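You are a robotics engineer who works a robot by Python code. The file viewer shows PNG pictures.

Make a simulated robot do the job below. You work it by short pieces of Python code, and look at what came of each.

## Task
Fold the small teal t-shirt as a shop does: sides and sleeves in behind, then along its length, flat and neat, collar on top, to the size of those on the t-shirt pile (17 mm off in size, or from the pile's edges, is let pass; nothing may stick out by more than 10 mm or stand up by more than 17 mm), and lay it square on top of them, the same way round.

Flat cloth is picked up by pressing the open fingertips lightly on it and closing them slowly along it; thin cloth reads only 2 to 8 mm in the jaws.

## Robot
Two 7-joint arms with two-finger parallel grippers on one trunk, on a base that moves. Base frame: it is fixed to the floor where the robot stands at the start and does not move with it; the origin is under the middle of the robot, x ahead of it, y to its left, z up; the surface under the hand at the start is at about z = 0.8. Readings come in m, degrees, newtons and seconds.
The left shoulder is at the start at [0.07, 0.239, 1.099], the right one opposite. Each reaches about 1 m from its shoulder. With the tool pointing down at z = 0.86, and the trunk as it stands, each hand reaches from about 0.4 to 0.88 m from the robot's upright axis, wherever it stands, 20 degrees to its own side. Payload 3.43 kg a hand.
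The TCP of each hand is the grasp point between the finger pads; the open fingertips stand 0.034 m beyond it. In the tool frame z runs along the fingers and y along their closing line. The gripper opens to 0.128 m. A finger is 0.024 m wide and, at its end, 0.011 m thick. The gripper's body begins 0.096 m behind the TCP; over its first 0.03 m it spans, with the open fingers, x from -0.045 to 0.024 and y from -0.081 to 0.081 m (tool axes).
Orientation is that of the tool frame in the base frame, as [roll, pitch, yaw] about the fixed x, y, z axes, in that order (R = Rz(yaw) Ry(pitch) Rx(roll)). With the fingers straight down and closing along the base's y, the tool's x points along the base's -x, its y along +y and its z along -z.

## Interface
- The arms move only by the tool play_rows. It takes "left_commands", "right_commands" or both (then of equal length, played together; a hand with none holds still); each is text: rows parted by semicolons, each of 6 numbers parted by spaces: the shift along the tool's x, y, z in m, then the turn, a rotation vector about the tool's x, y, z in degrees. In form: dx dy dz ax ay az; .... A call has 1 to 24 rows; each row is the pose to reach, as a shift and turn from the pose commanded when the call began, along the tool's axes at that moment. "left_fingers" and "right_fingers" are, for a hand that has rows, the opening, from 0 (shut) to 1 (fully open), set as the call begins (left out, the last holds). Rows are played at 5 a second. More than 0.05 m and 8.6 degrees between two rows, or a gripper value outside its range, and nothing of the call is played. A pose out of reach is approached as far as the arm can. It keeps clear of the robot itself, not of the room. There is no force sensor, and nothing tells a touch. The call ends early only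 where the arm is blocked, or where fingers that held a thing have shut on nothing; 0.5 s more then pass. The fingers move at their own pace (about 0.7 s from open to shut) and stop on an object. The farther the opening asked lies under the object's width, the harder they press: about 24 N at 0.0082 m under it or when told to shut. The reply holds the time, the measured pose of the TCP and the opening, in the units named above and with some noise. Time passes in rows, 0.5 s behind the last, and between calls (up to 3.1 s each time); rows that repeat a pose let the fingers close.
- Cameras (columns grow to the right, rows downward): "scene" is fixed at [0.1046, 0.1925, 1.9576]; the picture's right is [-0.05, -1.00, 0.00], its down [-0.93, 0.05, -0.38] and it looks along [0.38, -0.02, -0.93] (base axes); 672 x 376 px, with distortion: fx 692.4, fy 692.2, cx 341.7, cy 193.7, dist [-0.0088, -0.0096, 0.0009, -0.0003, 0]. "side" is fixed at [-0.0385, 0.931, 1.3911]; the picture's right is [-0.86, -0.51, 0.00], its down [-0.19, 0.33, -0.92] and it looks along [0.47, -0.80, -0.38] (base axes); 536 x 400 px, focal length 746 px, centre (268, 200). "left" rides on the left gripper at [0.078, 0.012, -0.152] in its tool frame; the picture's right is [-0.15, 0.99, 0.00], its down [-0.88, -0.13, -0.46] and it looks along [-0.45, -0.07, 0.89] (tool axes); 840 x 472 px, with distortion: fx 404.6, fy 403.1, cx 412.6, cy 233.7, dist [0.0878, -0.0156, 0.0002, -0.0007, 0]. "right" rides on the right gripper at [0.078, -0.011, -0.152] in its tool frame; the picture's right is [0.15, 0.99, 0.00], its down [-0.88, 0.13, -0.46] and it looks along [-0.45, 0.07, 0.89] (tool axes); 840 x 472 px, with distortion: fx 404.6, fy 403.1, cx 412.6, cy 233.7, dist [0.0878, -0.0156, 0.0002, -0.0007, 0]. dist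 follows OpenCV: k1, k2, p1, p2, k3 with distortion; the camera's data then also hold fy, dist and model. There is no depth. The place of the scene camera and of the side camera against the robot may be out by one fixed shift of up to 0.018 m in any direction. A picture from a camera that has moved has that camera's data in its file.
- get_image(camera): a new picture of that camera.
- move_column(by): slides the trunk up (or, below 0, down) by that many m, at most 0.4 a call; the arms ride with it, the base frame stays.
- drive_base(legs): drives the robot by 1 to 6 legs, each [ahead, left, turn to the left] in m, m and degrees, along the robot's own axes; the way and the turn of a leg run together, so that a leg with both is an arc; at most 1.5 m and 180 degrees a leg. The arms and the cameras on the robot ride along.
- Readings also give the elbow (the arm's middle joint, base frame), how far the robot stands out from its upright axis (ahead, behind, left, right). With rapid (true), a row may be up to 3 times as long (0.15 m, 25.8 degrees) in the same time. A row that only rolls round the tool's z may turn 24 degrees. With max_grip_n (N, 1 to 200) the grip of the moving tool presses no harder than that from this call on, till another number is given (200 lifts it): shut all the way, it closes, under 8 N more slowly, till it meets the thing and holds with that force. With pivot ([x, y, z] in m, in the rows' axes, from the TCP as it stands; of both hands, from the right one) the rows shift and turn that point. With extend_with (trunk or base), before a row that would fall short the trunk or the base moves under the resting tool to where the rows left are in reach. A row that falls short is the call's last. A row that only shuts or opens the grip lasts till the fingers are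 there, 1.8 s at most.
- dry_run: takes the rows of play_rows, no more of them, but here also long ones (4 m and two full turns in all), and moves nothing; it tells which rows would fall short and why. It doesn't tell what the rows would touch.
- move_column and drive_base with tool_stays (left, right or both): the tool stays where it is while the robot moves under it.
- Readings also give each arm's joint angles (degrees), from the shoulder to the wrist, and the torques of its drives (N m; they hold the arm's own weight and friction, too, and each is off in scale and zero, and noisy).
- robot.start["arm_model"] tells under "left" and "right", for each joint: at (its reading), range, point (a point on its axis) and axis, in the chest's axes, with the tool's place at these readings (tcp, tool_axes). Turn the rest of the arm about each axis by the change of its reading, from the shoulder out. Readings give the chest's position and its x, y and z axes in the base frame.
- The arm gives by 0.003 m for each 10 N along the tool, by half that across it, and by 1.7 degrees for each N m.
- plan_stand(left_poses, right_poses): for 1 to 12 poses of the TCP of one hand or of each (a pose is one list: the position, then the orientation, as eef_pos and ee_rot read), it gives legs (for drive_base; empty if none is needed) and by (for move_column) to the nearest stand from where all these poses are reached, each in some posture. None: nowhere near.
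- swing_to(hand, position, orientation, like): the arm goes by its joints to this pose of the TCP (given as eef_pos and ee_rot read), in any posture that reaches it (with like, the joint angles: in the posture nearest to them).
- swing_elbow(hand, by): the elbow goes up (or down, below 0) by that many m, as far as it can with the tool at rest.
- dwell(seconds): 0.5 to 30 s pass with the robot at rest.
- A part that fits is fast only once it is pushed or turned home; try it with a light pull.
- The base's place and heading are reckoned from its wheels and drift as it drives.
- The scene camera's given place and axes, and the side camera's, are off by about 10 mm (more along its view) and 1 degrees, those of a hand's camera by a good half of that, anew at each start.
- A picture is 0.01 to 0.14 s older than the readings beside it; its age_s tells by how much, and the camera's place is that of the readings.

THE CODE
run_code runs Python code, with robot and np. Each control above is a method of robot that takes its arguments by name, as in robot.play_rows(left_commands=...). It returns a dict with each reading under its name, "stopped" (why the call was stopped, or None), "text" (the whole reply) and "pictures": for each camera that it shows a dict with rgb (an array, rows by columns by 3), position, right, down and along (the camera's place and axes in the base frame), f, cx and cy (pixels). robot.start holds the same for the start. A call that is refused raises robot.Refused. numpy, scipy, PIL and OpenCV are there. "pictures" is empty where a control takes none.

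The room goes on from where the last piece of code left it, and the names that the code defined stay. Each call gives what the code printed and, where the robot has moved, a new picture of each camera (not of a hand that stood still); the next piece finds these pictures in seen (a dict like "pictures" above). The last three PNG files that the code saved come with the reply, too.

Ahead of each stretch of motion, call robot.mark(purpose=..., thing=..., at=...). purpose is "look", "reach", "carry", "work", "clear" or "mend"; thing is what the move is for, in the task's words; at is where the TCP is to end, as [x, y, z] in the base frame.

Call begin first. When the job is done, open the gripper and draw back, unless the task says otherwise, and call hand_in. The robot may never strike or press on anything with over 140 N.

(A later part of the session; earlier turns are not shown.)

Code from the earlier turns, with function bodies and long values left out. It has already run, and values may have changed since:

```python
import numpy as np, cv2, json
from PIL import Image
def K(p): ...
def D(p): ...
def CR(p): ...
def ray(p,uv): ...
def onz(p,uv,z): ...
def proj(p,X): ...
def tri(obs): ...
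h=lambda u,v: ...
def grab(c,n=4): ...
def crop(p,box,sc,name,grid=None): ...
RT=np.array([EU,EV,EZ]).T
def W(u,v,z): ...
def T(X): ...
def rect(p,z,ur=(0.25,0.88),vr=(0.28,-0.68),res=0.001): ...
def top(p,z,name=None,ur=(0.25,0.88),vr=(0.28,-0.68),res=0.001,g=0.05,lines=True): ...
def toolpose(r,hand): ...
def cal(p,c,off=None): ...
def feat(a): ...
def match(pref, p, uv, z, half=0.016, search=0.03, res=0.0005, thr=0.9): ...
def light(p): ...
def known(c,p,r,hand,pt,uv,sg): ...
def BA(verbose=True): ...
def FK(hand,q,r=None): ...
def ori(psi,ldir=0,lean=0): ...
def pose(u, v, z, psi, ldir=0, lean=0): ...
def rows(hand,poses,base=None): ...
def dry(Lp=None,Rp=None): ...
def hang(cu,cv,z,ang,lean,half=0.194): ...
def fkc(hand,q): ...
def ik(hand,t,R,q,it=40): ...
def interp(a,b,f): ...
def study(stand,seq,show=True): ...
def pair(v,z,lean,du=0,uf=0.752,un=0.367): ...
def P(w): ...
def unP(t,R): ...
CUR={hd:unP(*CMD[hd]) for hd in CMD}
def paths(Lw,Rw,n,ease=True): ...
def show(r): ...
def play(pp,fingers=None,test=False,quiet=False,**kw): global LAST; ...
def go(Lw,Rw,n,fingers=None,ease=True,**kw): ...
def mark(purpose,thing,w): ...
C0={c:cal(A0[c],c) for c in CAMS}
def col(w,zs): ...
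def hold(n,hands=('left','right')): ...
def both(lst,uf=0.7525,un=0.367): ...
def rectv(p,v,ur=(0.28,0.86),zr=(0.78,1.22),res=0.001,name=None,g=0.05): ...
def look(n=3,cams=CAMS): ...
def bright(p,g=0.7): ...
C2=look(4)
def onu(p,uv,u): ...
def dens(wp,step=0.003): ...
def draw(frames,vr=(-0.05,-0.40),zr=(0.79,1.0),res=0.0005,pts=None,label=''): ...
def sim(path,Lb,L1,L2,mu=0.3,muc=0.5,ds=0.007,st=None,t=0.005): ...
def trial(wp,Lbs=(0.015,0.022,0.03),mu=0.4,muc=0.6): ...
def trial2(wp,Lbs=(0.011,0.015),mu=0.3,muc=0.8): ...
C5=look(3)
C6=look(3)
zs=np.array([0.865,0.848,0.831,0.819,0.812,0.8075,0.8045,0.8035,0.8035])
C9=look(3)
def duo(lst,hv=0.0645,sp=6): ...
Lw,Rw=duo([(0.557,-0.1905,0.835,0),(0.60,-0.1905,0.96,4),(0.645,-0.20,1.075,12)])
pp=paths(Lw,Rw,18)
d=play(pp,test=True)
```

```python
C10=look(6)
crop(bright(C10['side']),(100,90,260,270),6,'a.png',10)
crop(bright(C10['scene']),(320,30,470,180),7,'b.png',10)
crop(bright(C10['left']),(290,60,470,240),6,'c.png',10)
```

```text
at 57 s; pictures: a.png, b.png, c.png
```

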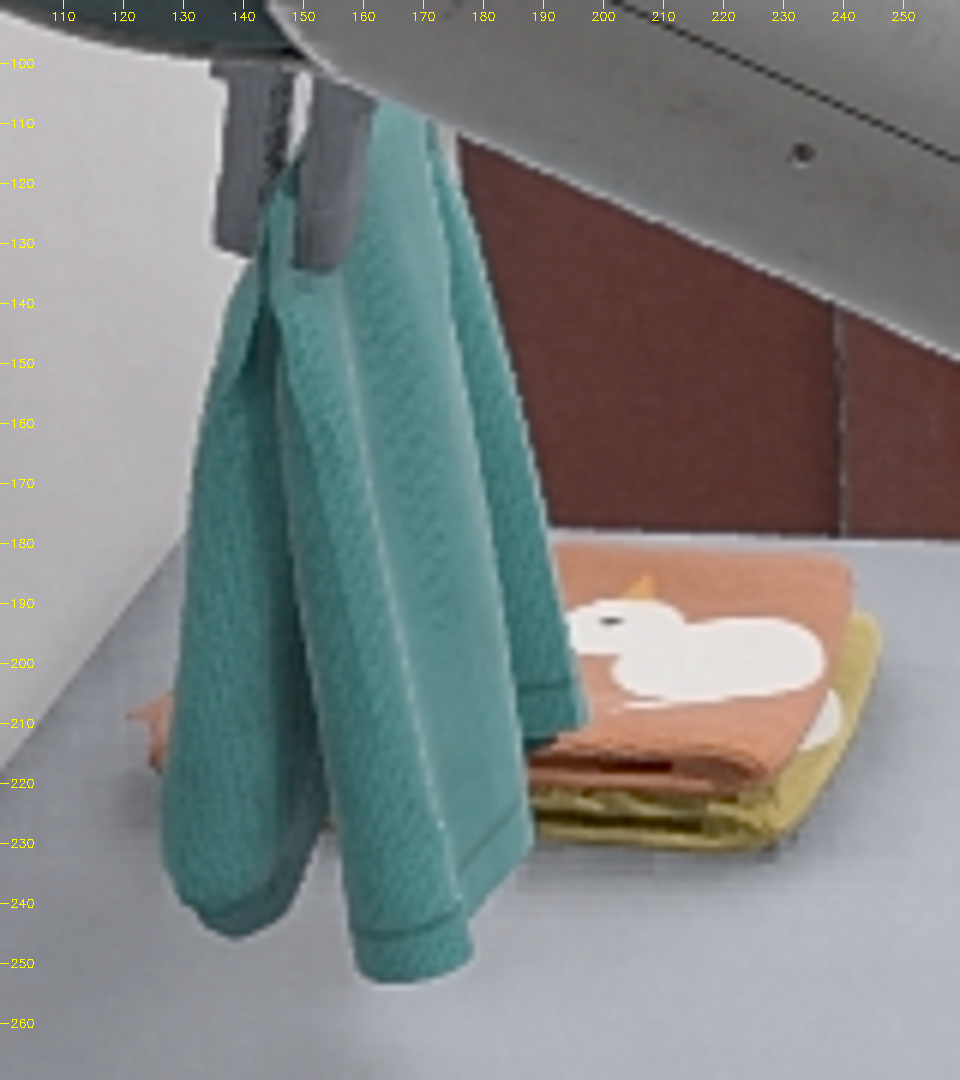

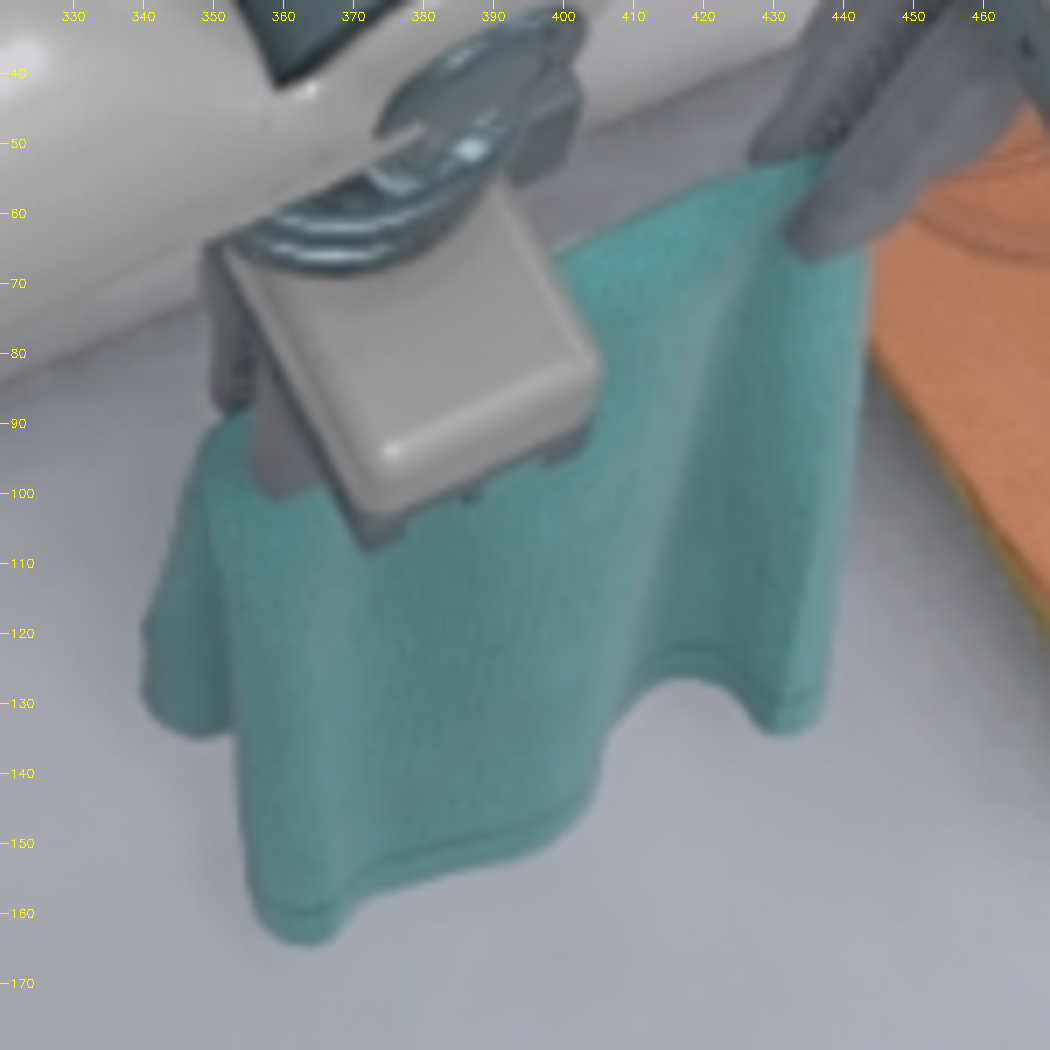

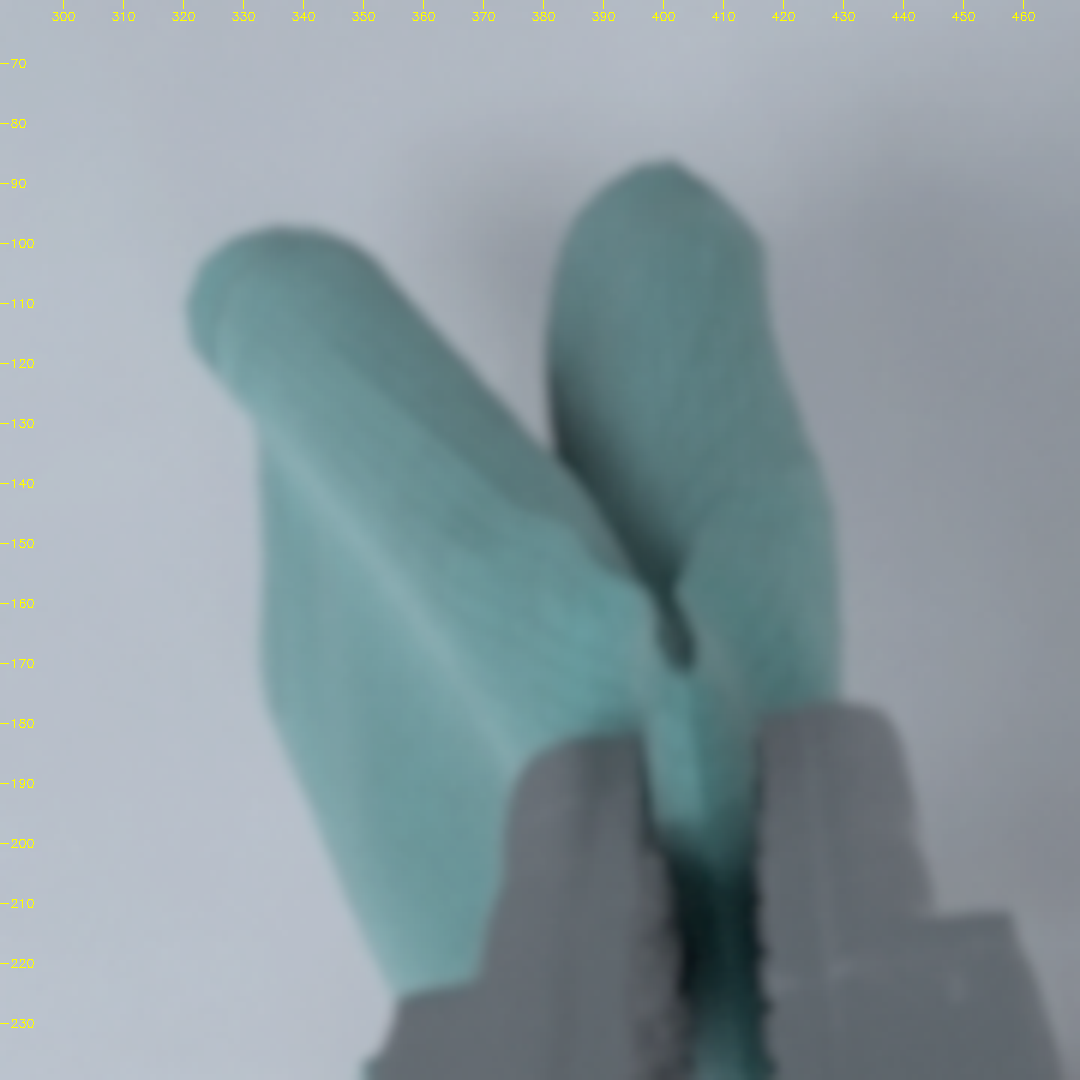

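```python
for k,obs in dict(hemL=[('side',(168,252.5)),('scene',(358,161)),('left',(338,98))],hemLfront=[('side',(177.5,248)),('scene',(364,164.5)),('left',(321,112))],hemR=[('side',(197,210)),('scene',(432,134.5)),('right',(323.5,129))],hemMid=[('side',(188,230)),('scene',(398,149))],shL=[('side',(139,245.5)),('scene',(343,133)),('left',(401,86))]).items():
    X,e=tri([(C10[c],uv) for c,uv in obs]); print(k,T(X),e)
print('valley',onz(C10['scene'],(418,126.5),0.885)@RT)
crop(bright(C6['side']),(110,165,260,240),9,'a.png',10)
crop(bright(C2['left']),(0,0,200,200),6,'b.png',10)
crop(bright(C5['scene']),(420,20,580,160),7,'c.png',10)
```

```text
hemL [ 0.6236 -0.129   0.8788] [0.0011, 0.002, 0.0023]
hemLfront [ 0.6087 -0.1344  0.8855] [0.0004, 0.0011, 0.001]
hemR [ 0.6043 -0.2659  0.8922] [0.0006, 0.0018, 0.0015]
hemMid [ 0.6071 -0.1994  0.8864] [0.0007, 0.0007]
shL [ 0.6747 -0.1271  0.8911] [0.0068, 0.0012, 0.0057]
valley [ 0.6315 -0.2526  0.885 ]
at 57 s; pictures: a.png, b.png, c.png
```

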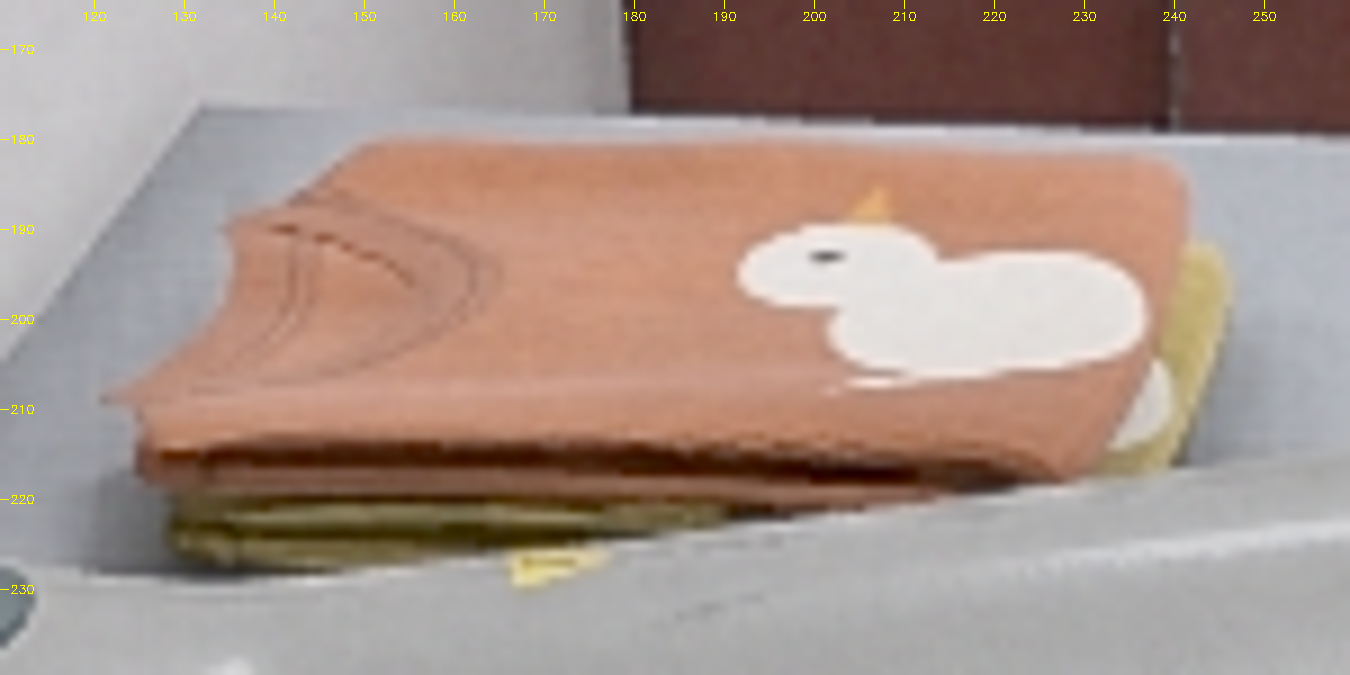

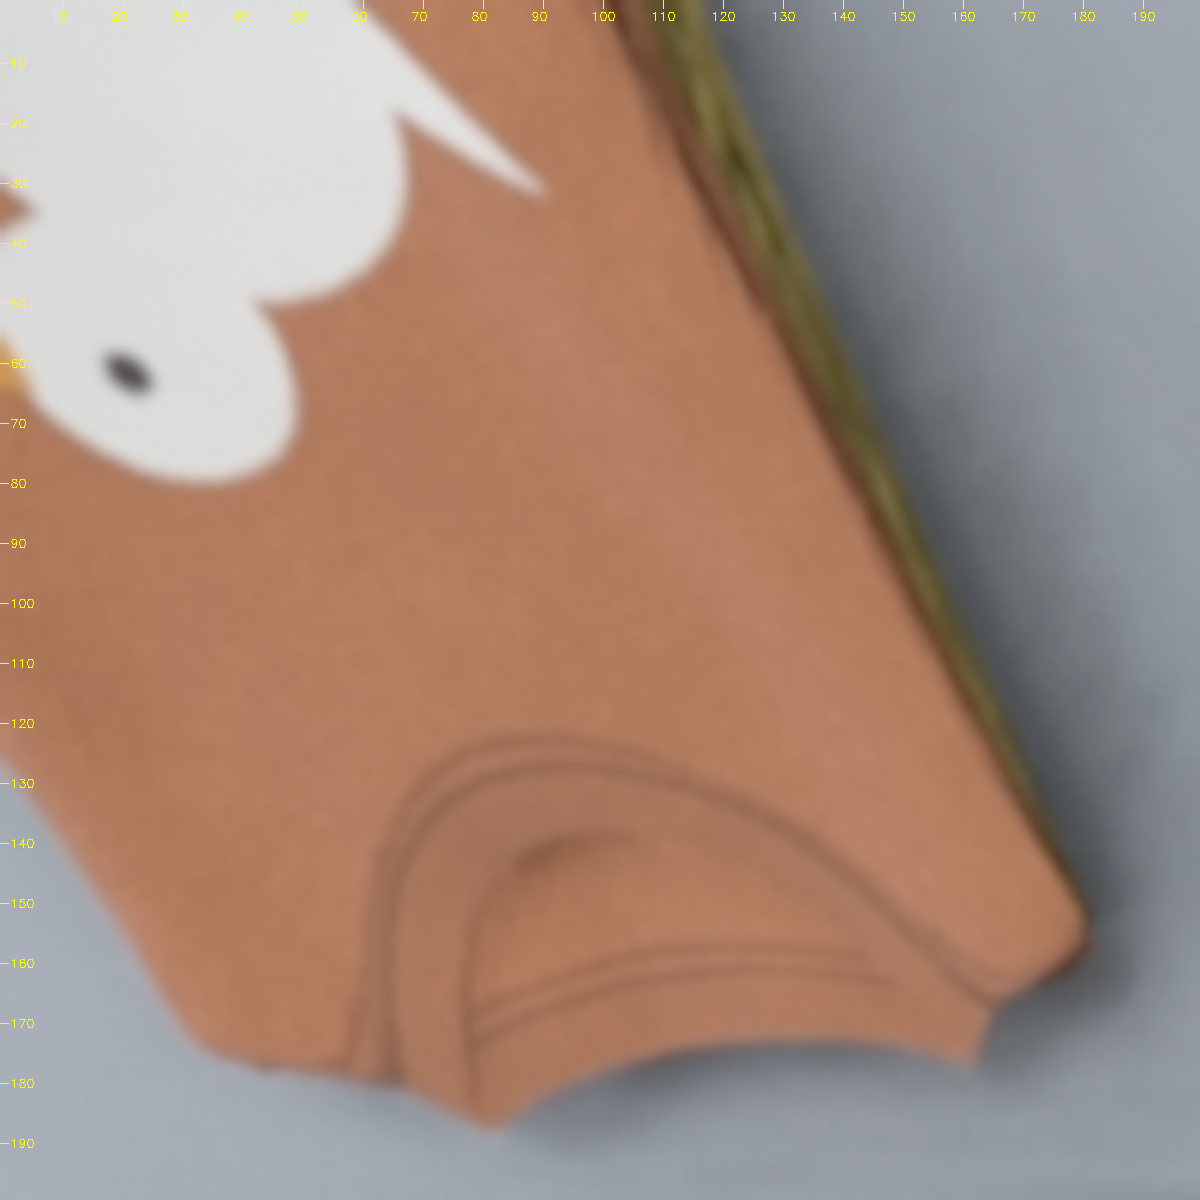

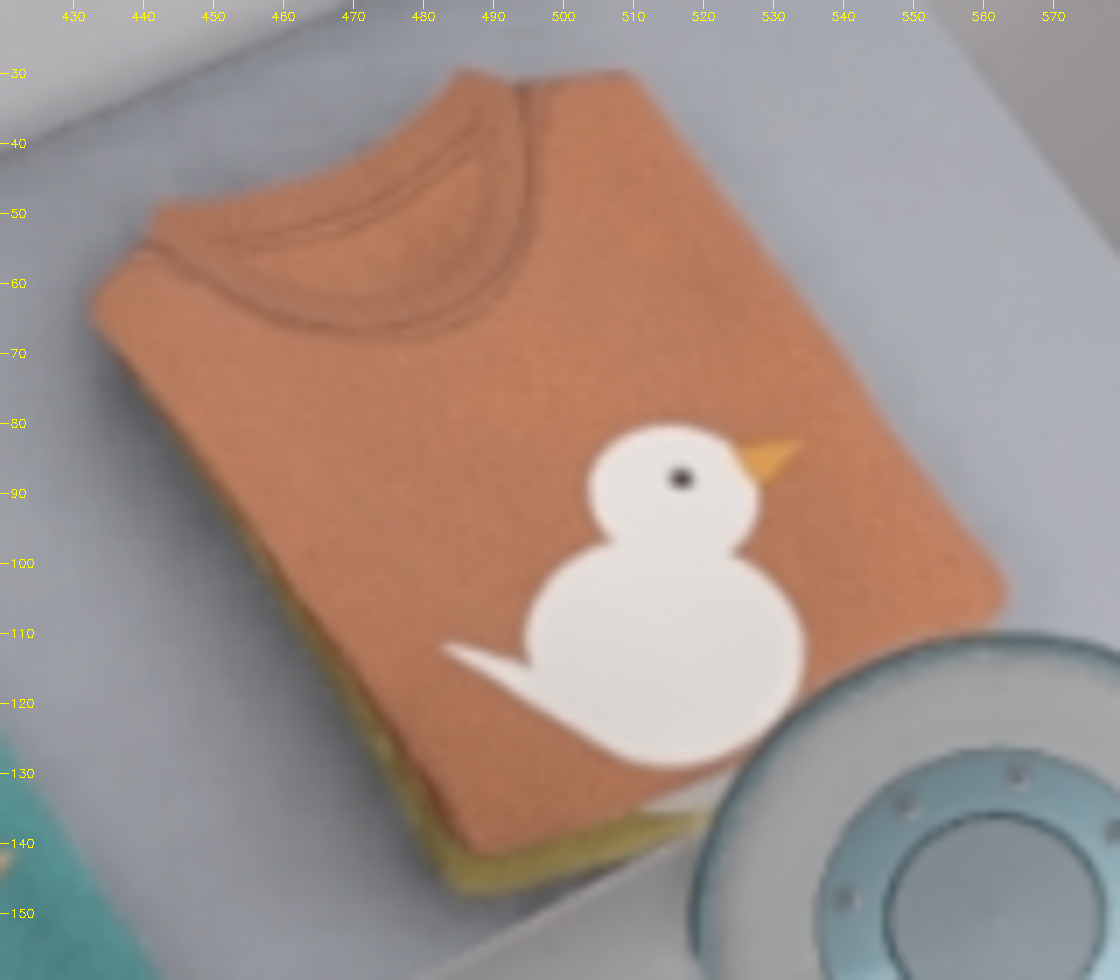

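```python
PILE={}
for k,obs in dict(eye=[(C5['scene'],(516.8,88)),(C6['side'],(201.3,193)),(C2['left'],(21,61.7)),(C0['right'],(295.5,244.3))],
 tail=[(C5['scene'],(482,111.5)),(C6['side'],(201,208)),(C2['left'],(91.5,32.5)),(C0['right'],(368.3,213.5))],
 beak=[(C5['scene'],(534.7,82.5)),(C6['side'],(207.7,185)),(C0['right'],(263,248.3))],
 neckL=[(C5['scene'],(441.7,48.3)),(C6['side'],(120.5,209)),(C2['left'],(161.7,177.5)),(C0['right'],(403,325.5))],
 neckR=[(C5['scene'],(485.3,29)),(C6['side'],(134,189.7)),(C2['left'],(82,188))],
 shL=[(C5['scene'],(432.3,62.5)),(C2['left'],(181,154)),(C6['side'],(124.5,211))],
 shR=[(C5['scene'],(509.5,29.7)),(C2['left'],(33,174)),(C6['side'],(150,180.5))],
 collar=[(C5['scene'],(477,68.5)),(C2['left'],(80,122)),(C6['side'],(165,195.5))],
 belly=[(C5['scene'],(521,128)),(C6['side'],(236.7,199.5)),(C0['right'],(303,170))],
 frontL=[(C5['scene'],(487.5,141.5)),(C6['side'],(229,217)),(C0['right'],(371,158.5))],
 frontR=[(C5['scene'],(563.5,105)),(C6['side'],(241,183.5)),(C2['right'],(31,209))],
 yelL=[(C5['scene'],(485,147)),(C10['side'],(230,229)),(C0['right'],(371,150))]).items():
    X,e=tri(obs); PILE[k]=T(X); print(k,T(X),e)
```

```text
eye [ 0.6409 -0.4785  0.836 ] [0.0004, 0.0004, 0.001, 0.0007]
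tail [ 0.6238 -0.3897  0.8425] [0.0003, 0.0004, 0.0008, 0.0006]
beak [ 0.6342 -0.512   0.84  ] [0.0008, 0.0002, 0.0008]
neckL [ 0.7842 -0.3988  0.8296] [0.0006, 0.0004, 0.0011, 0.001]
neckR [ 0.7853 -0.4989  0.8296] [0.0006, 0.0005, 0.0009]
shL [ 0.7589 -0.358   0.8434] [0.0023, 0.0025, 0.0038]
shR [ 0.76   -0.5376  0.8359] [0.0004, 0.002, 0.0017]
collar [ 0.7051 -0.4333  0.8497] [0.0065, 0.0086, 0.0033]
belly [ 0.5628 -0.4356  0.8428] [0.0004, 0.0004, 0.0001]
frontL [ 0.5691 -0.3697  0.8352] [0.0005, 0.0013, 0.0016]
frontR [ 0.5697 -0.535   0.8362] [0.0015, 0.0006, 0.0019]
yelL [ 0.5684 -0.3711  0.8101] [0.0016, 0.0016, 0.0007]
at 57 s; pictures: none, as the robot has not moved
```

```python
Lw,Rw=duo([(0.70,-0.33,1.078,27),(0.778,-0.449,1.06,45)])
mark('carry','small teal t-shirt',[0.583,-0.385,0.86,90,-45,6])
pp=paths(Lw,Rw,18); d=play(pp,test=True)
if 'every row' in d['text']:
    r=play(pp)
    C11=look(5)
    crop(bright(C11['side']),(90,90,260,250),6,'a.png',10)
    crop(bright(C11['scene']),(400,0,580,160),6,'b.png',10)
```

```text
dry: every row is in reach
t 61.9 stopped None
left meas [  0.7763  -0.3852   1.0606  89.9547 -45.1488   6.0406] err mm [-1.7 -0.7  1.6] gap 0.0074 
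    q [112.8, -4.2, -107.8, 56.9, 74.5, -75.9, -2.3] tq [30.33, 2.74, 7.59, -3.35, -0.81, 0.11, -0.33]
right meas [  0.7763  -0.5141   1.0608  90.0508 -45.0486  -6.042 ] err mm [-1.7 -0.6  0.8] gap 0.007 
    q [102.2, 27.5, -88.2, 60.4, -86.1, 56.1, -80.1] tq [31.17, -1.9, 7.79, 0.81, -0.16, -1.09, -0.07]
chest [0.0059, -0.0011, 1.0983]
at 62 s; pictures: scene, right, left, side, a.png, b.png
```

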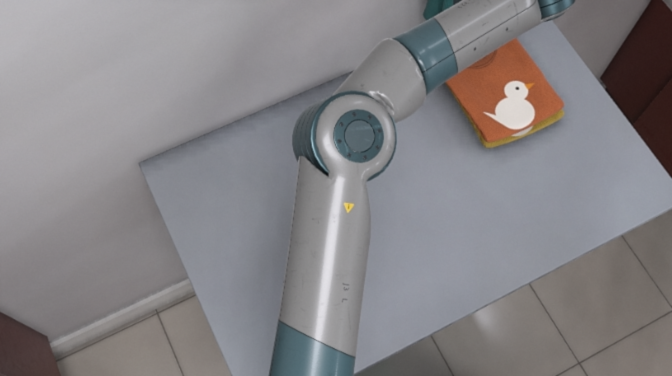

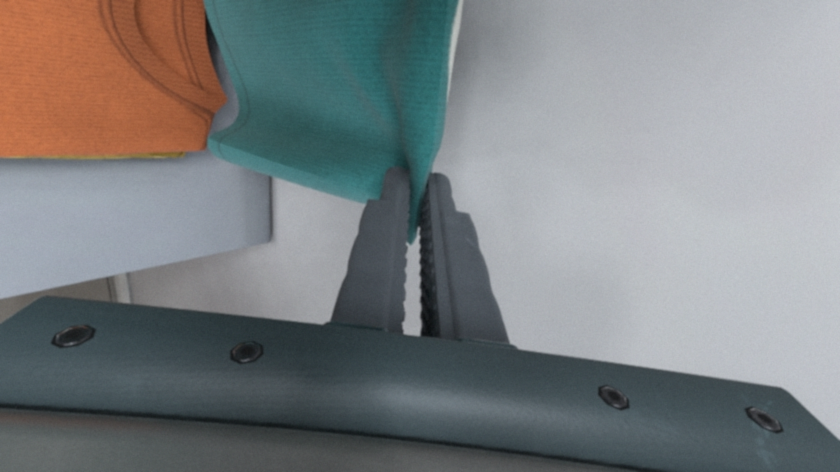

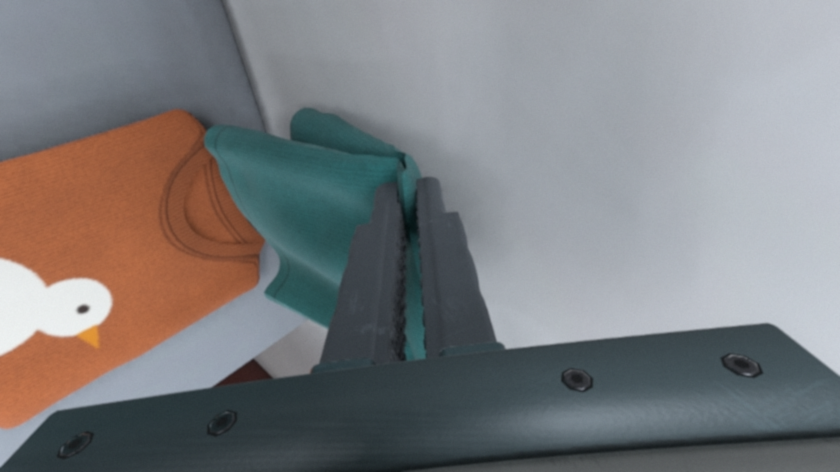

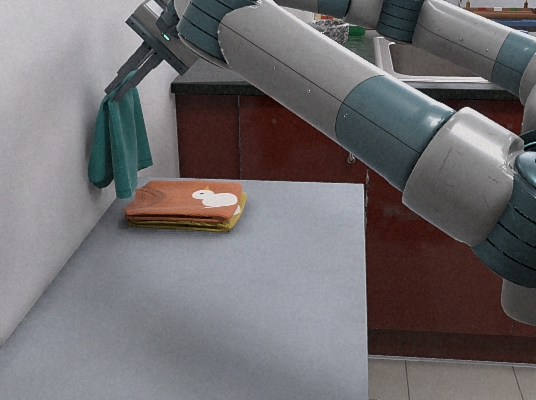

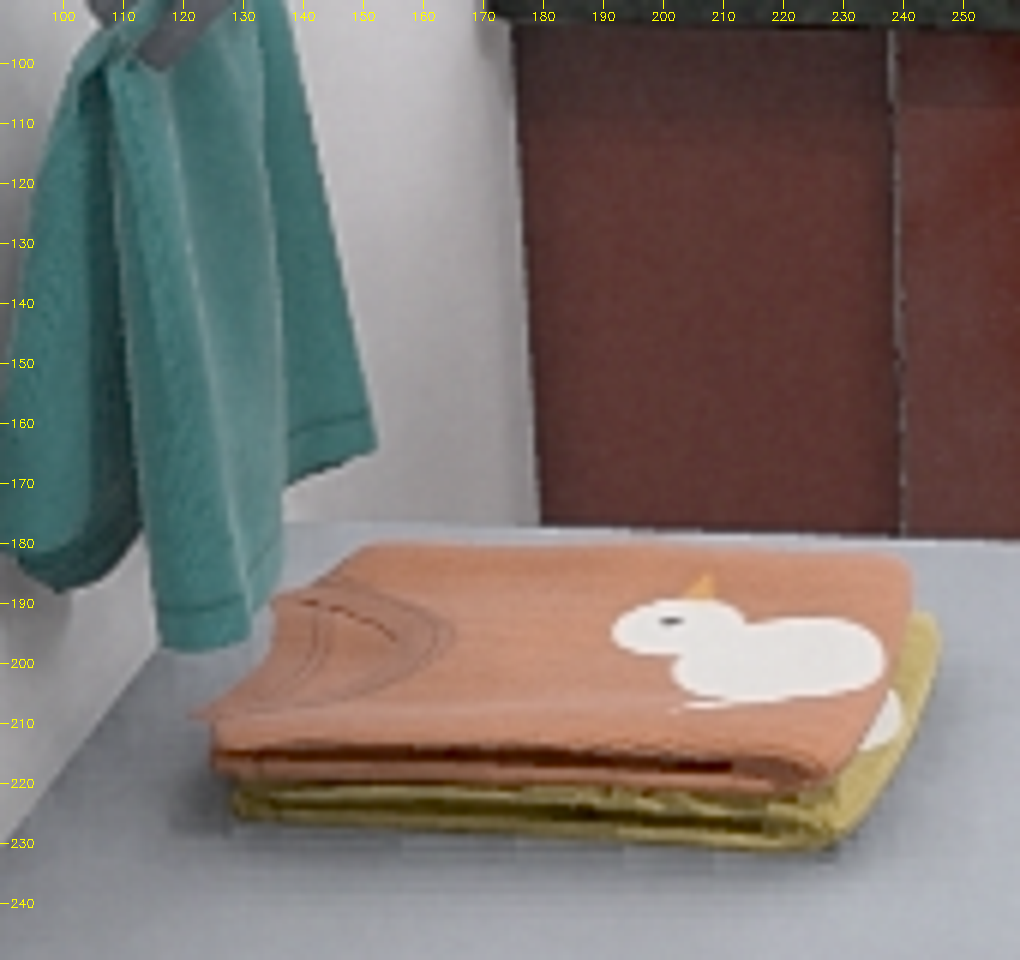

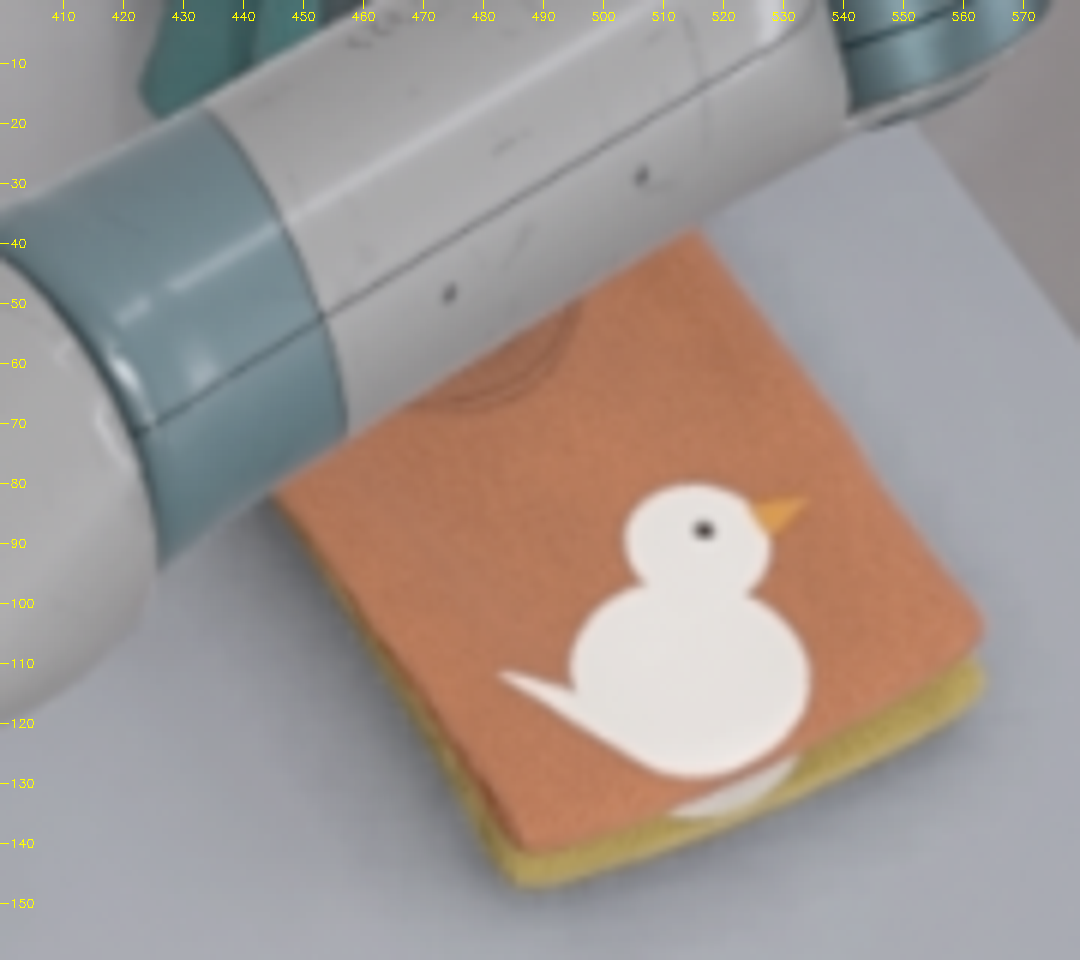

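```python
crop(bright(C11['left']),(150,80,430,350),4,'a.png',20)
crop(bright(C11['right']),(140,0,430,220),4,'b.png',20)
for k,obs in dict(hemL=[('side',(130.5,195)),('left',(205,143))],hemLo=[('side',(122,198)),('left',(211,127))],hemR=[('side',(152.3,164)),('left',(265,292)),('right',(208,145))],shL=[('side',(99,188)),('left',(297,113))],p_eye=[('side',(201.3,193)),('left',(83,309))],p_neckR=[('left',(265.5,241)),('right',(227,99))]).items():
    X,e=tri([(C11[c],uv) for c,uv in obs]); print(k,T(X),e)
ims=[top(bright(C11[c]),0.875,ur=(0.68,0.86),vr=(-0.32,-0.58),res=0.0004,g=0.02) for c in ['left','right']]
Image.fromarray(np.hstack(ims)).save('c.png')
```

```text
hemL [ 0.7571 -0.3857  0.865 ] [0.0004, 0.0004]
hemLo [ 0.7689 -0.3766  0.8618] [0.0026, 0.0026]
hemR [ 0.7522 -0.5276  0.875 ] [0.001, 0.0019, 0.0011]
shL [ 0.8212 -0.3805  0.8816] [0.006, 0.006]
p_eye [ 0.6423 -0.484   0.8336] [0.0002, 0.0002]
p_neckR [ 0.7831 -0.5001  0.8371] [0.0001, 0.0001]
at 62 s; pictures: a.png, b.png, c.png
```

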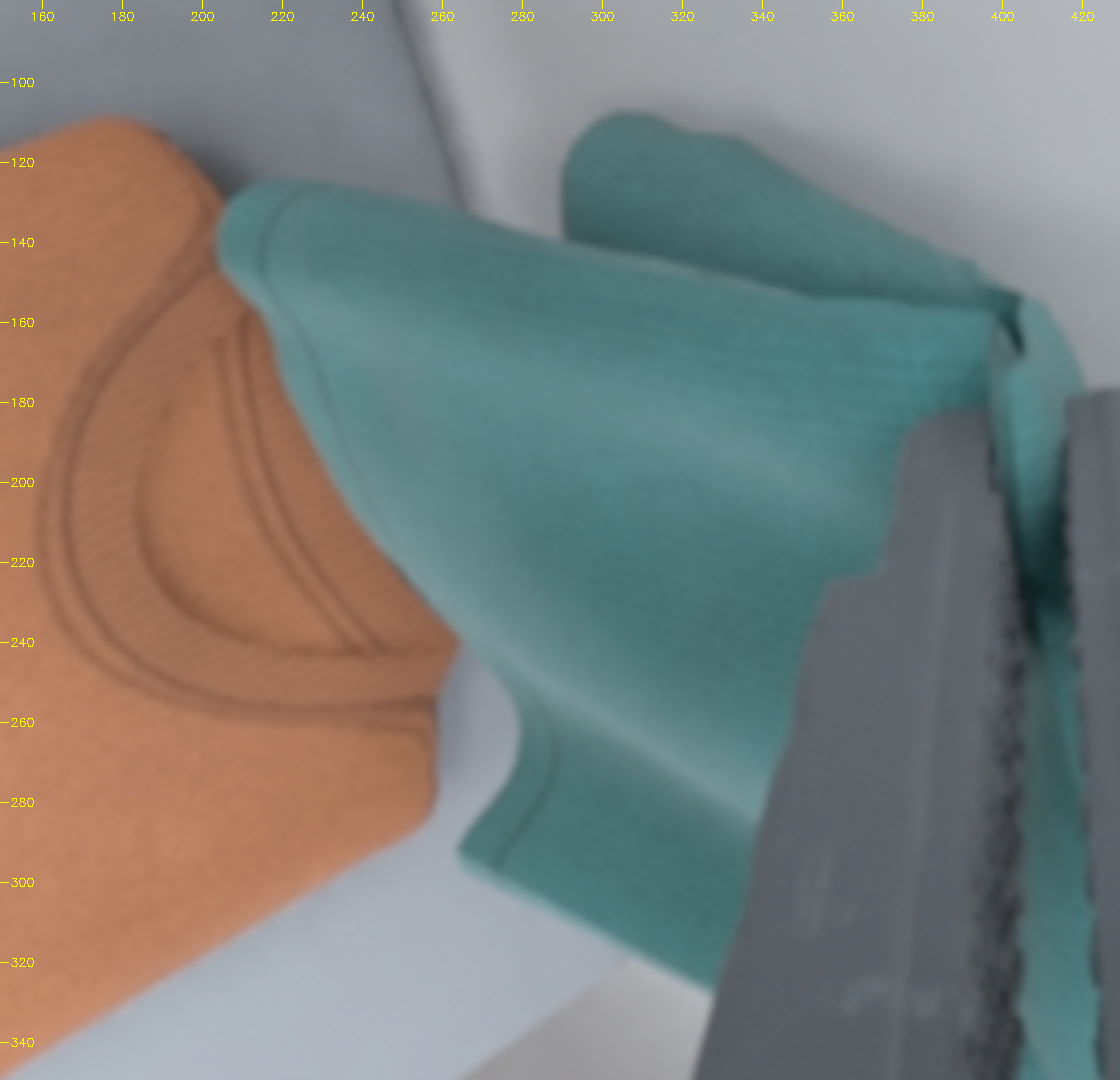

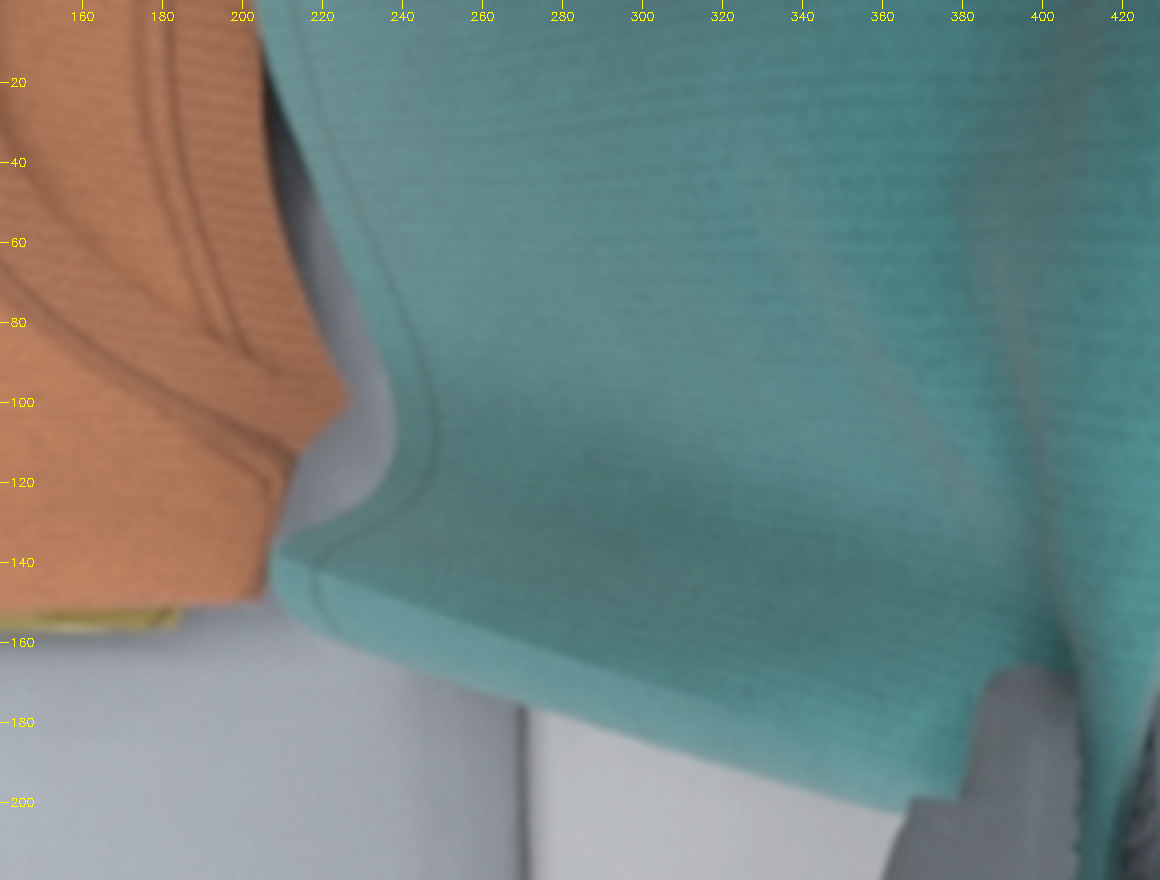

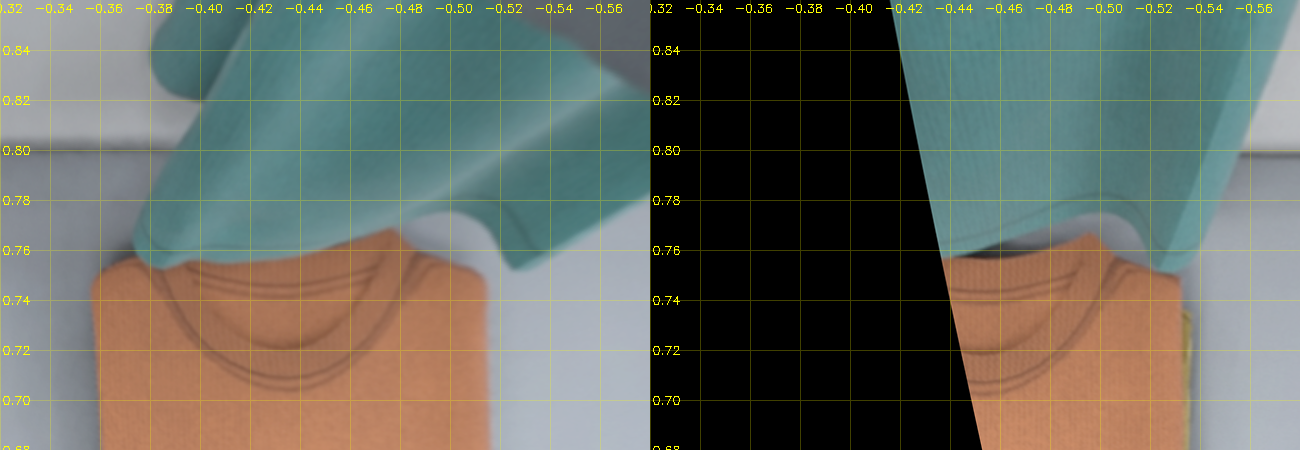

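```python
VP=-0.446
Lw,Rw=duo([(0.783,VP,1.038,45),(0.777,VP,1.025,45),(0.753,VP,1.016,45),(0.72,VP,1.0,45),(0.69,VP,0.979,45)])
pp=paths(Lw,Rw,12); d=play(pp,test=True)
if 'every row' in d['text']:
    r=play(pp)
    C12=look(4)
    crop(bright(C12['side']),(90,90,260,250),6,'a.png',10)
```

```text
dry: every row is in reach
t 65.3 stopped None
left meas [  0.6884  -0.3816   0.9797  89.9547 -45.1488   6.0406] err mm [-1.6 -0.1  1.7] gap 0.0074 
    q [111.3, -3.1, -110.2, 77.6, 69.4, -79.5, 18.2] tq [27.54, 2.42, 9.03, -3.7, -0.79, -0.16, -0.39]
right meas [  0.6883  -0.511    0.9801  89.9508 -45.0591  -5.9633] err mm [-1.7 -0.5  1.1] gap 0.007 
    q [99.0, 41.8, -93.2, 87.0, -96.5, 49.1, -64.4] tq [26.92, -3.15, 9.0, 0.09, -0.45, -0.97, -0.13]
chest [0.0054, -0.0017, 1.0992]
at 66 s; pictures: scene, right, left, side, a.png
```

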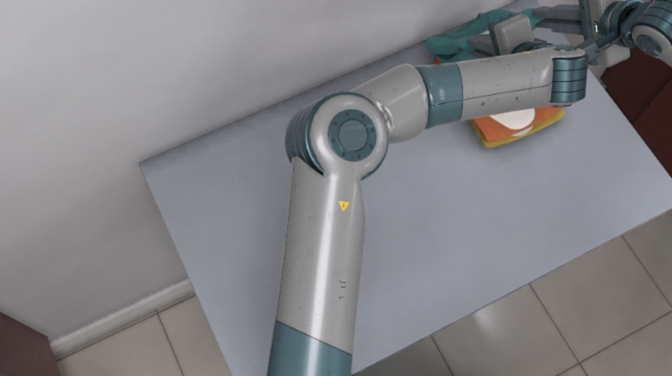

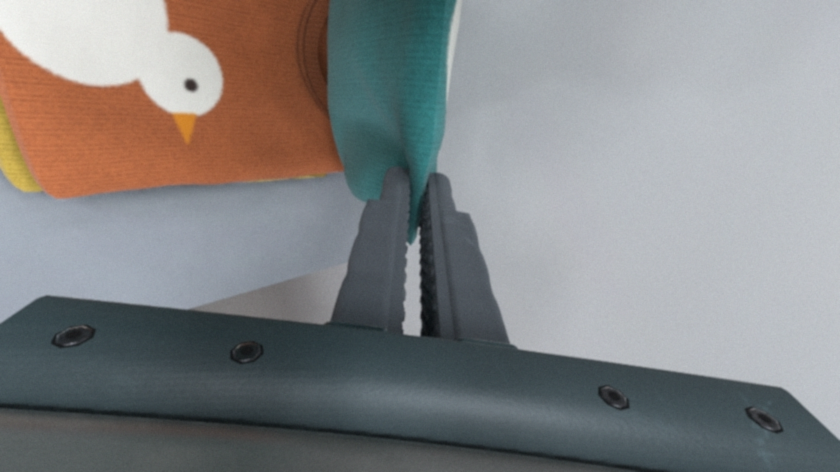

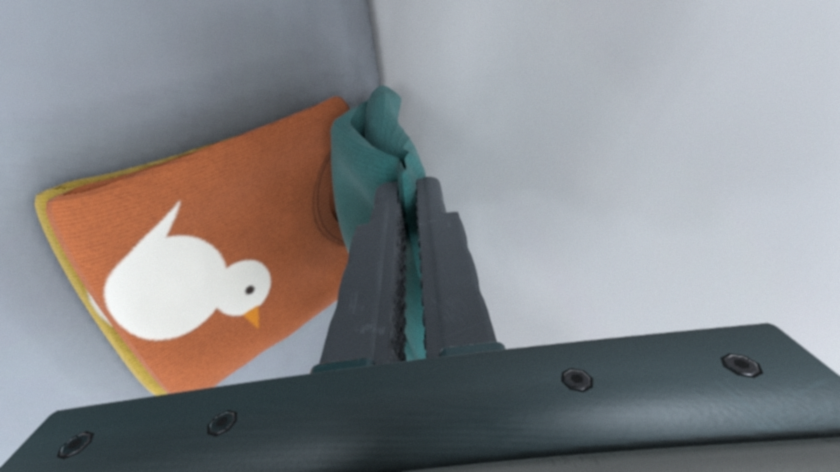

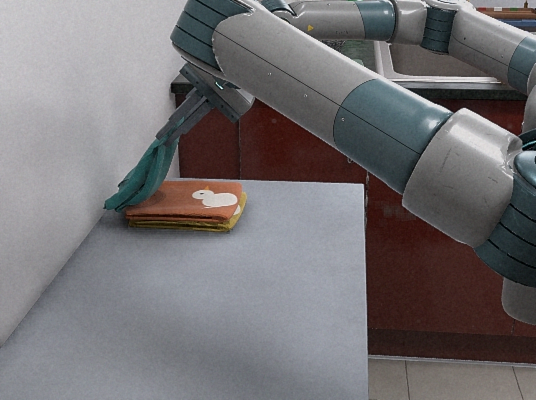

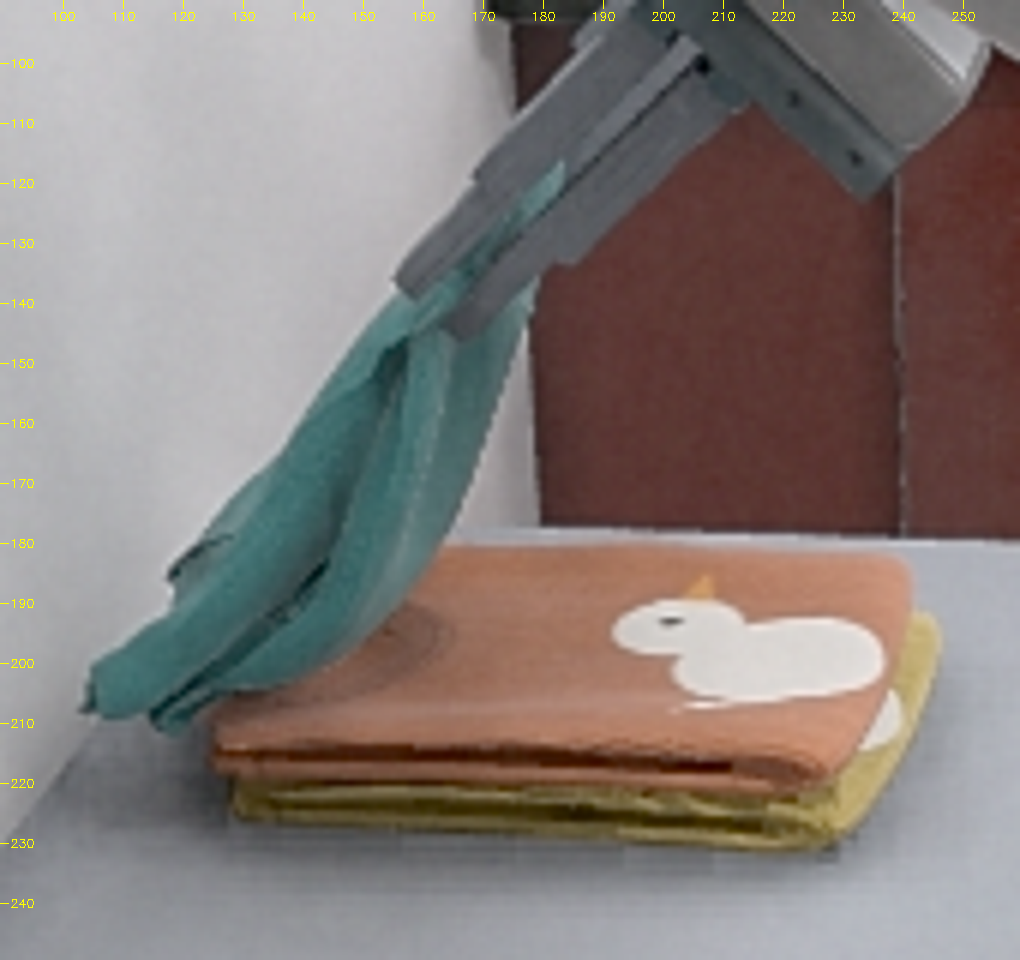

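```python
Lw,Rw=duo([(0.652,VP,0.953,46),(0.618,VP,0.911,48),(0.591,VP,0.866,50)])
pp=paths(Lw,Rw,13); d=play(pp,test=True)
if 'every row' in d['text']:
    r=play(pp)
    C13=look(4)
    crop(bright(C13['side']),(100,140,280,250),7,'a.png',10)
    ims=[top(bright(C13[c]),0.86,ur=(0.50,0.84),vr=(-0.32,-0.58),res=0.0005,g=0.02) for c in ['scene','left','right']]
    Image.fromarray(np.hstack(ims)).save('b.png')
```

```text
dry: every row is in reach
t 68.8 stopped None
left meas [  0.589   -0.3815   0.8662  89.9316 -49.9396   5.9847] err mm [-2.  -0.   1.2] gap 0.0074 
    q [105.4, -10.5, -116.9, 90.6, 60.3, -85.7, 41.4] tq [25.02, 2.37, 8.52, -2.02, -0.81, -0.55, -0.3]
right meas [  0.5892  -0.5104   0.8672  89.9747 -49.9374  -6.1308] err mm [-1.8  0.1  1.2] gap 0.007 
    q [87.2, 56.2, -95.0, 108.6, -121.3, 38.5, -46.7] tq [21.86, -0.47, 9.1, 1.37, -0.62, -0.86, -0.01]
chest [0.0048, -0.0023, 1.0986]
at 70 s; pictures: scene, right, left, side, a.png, b.png
```

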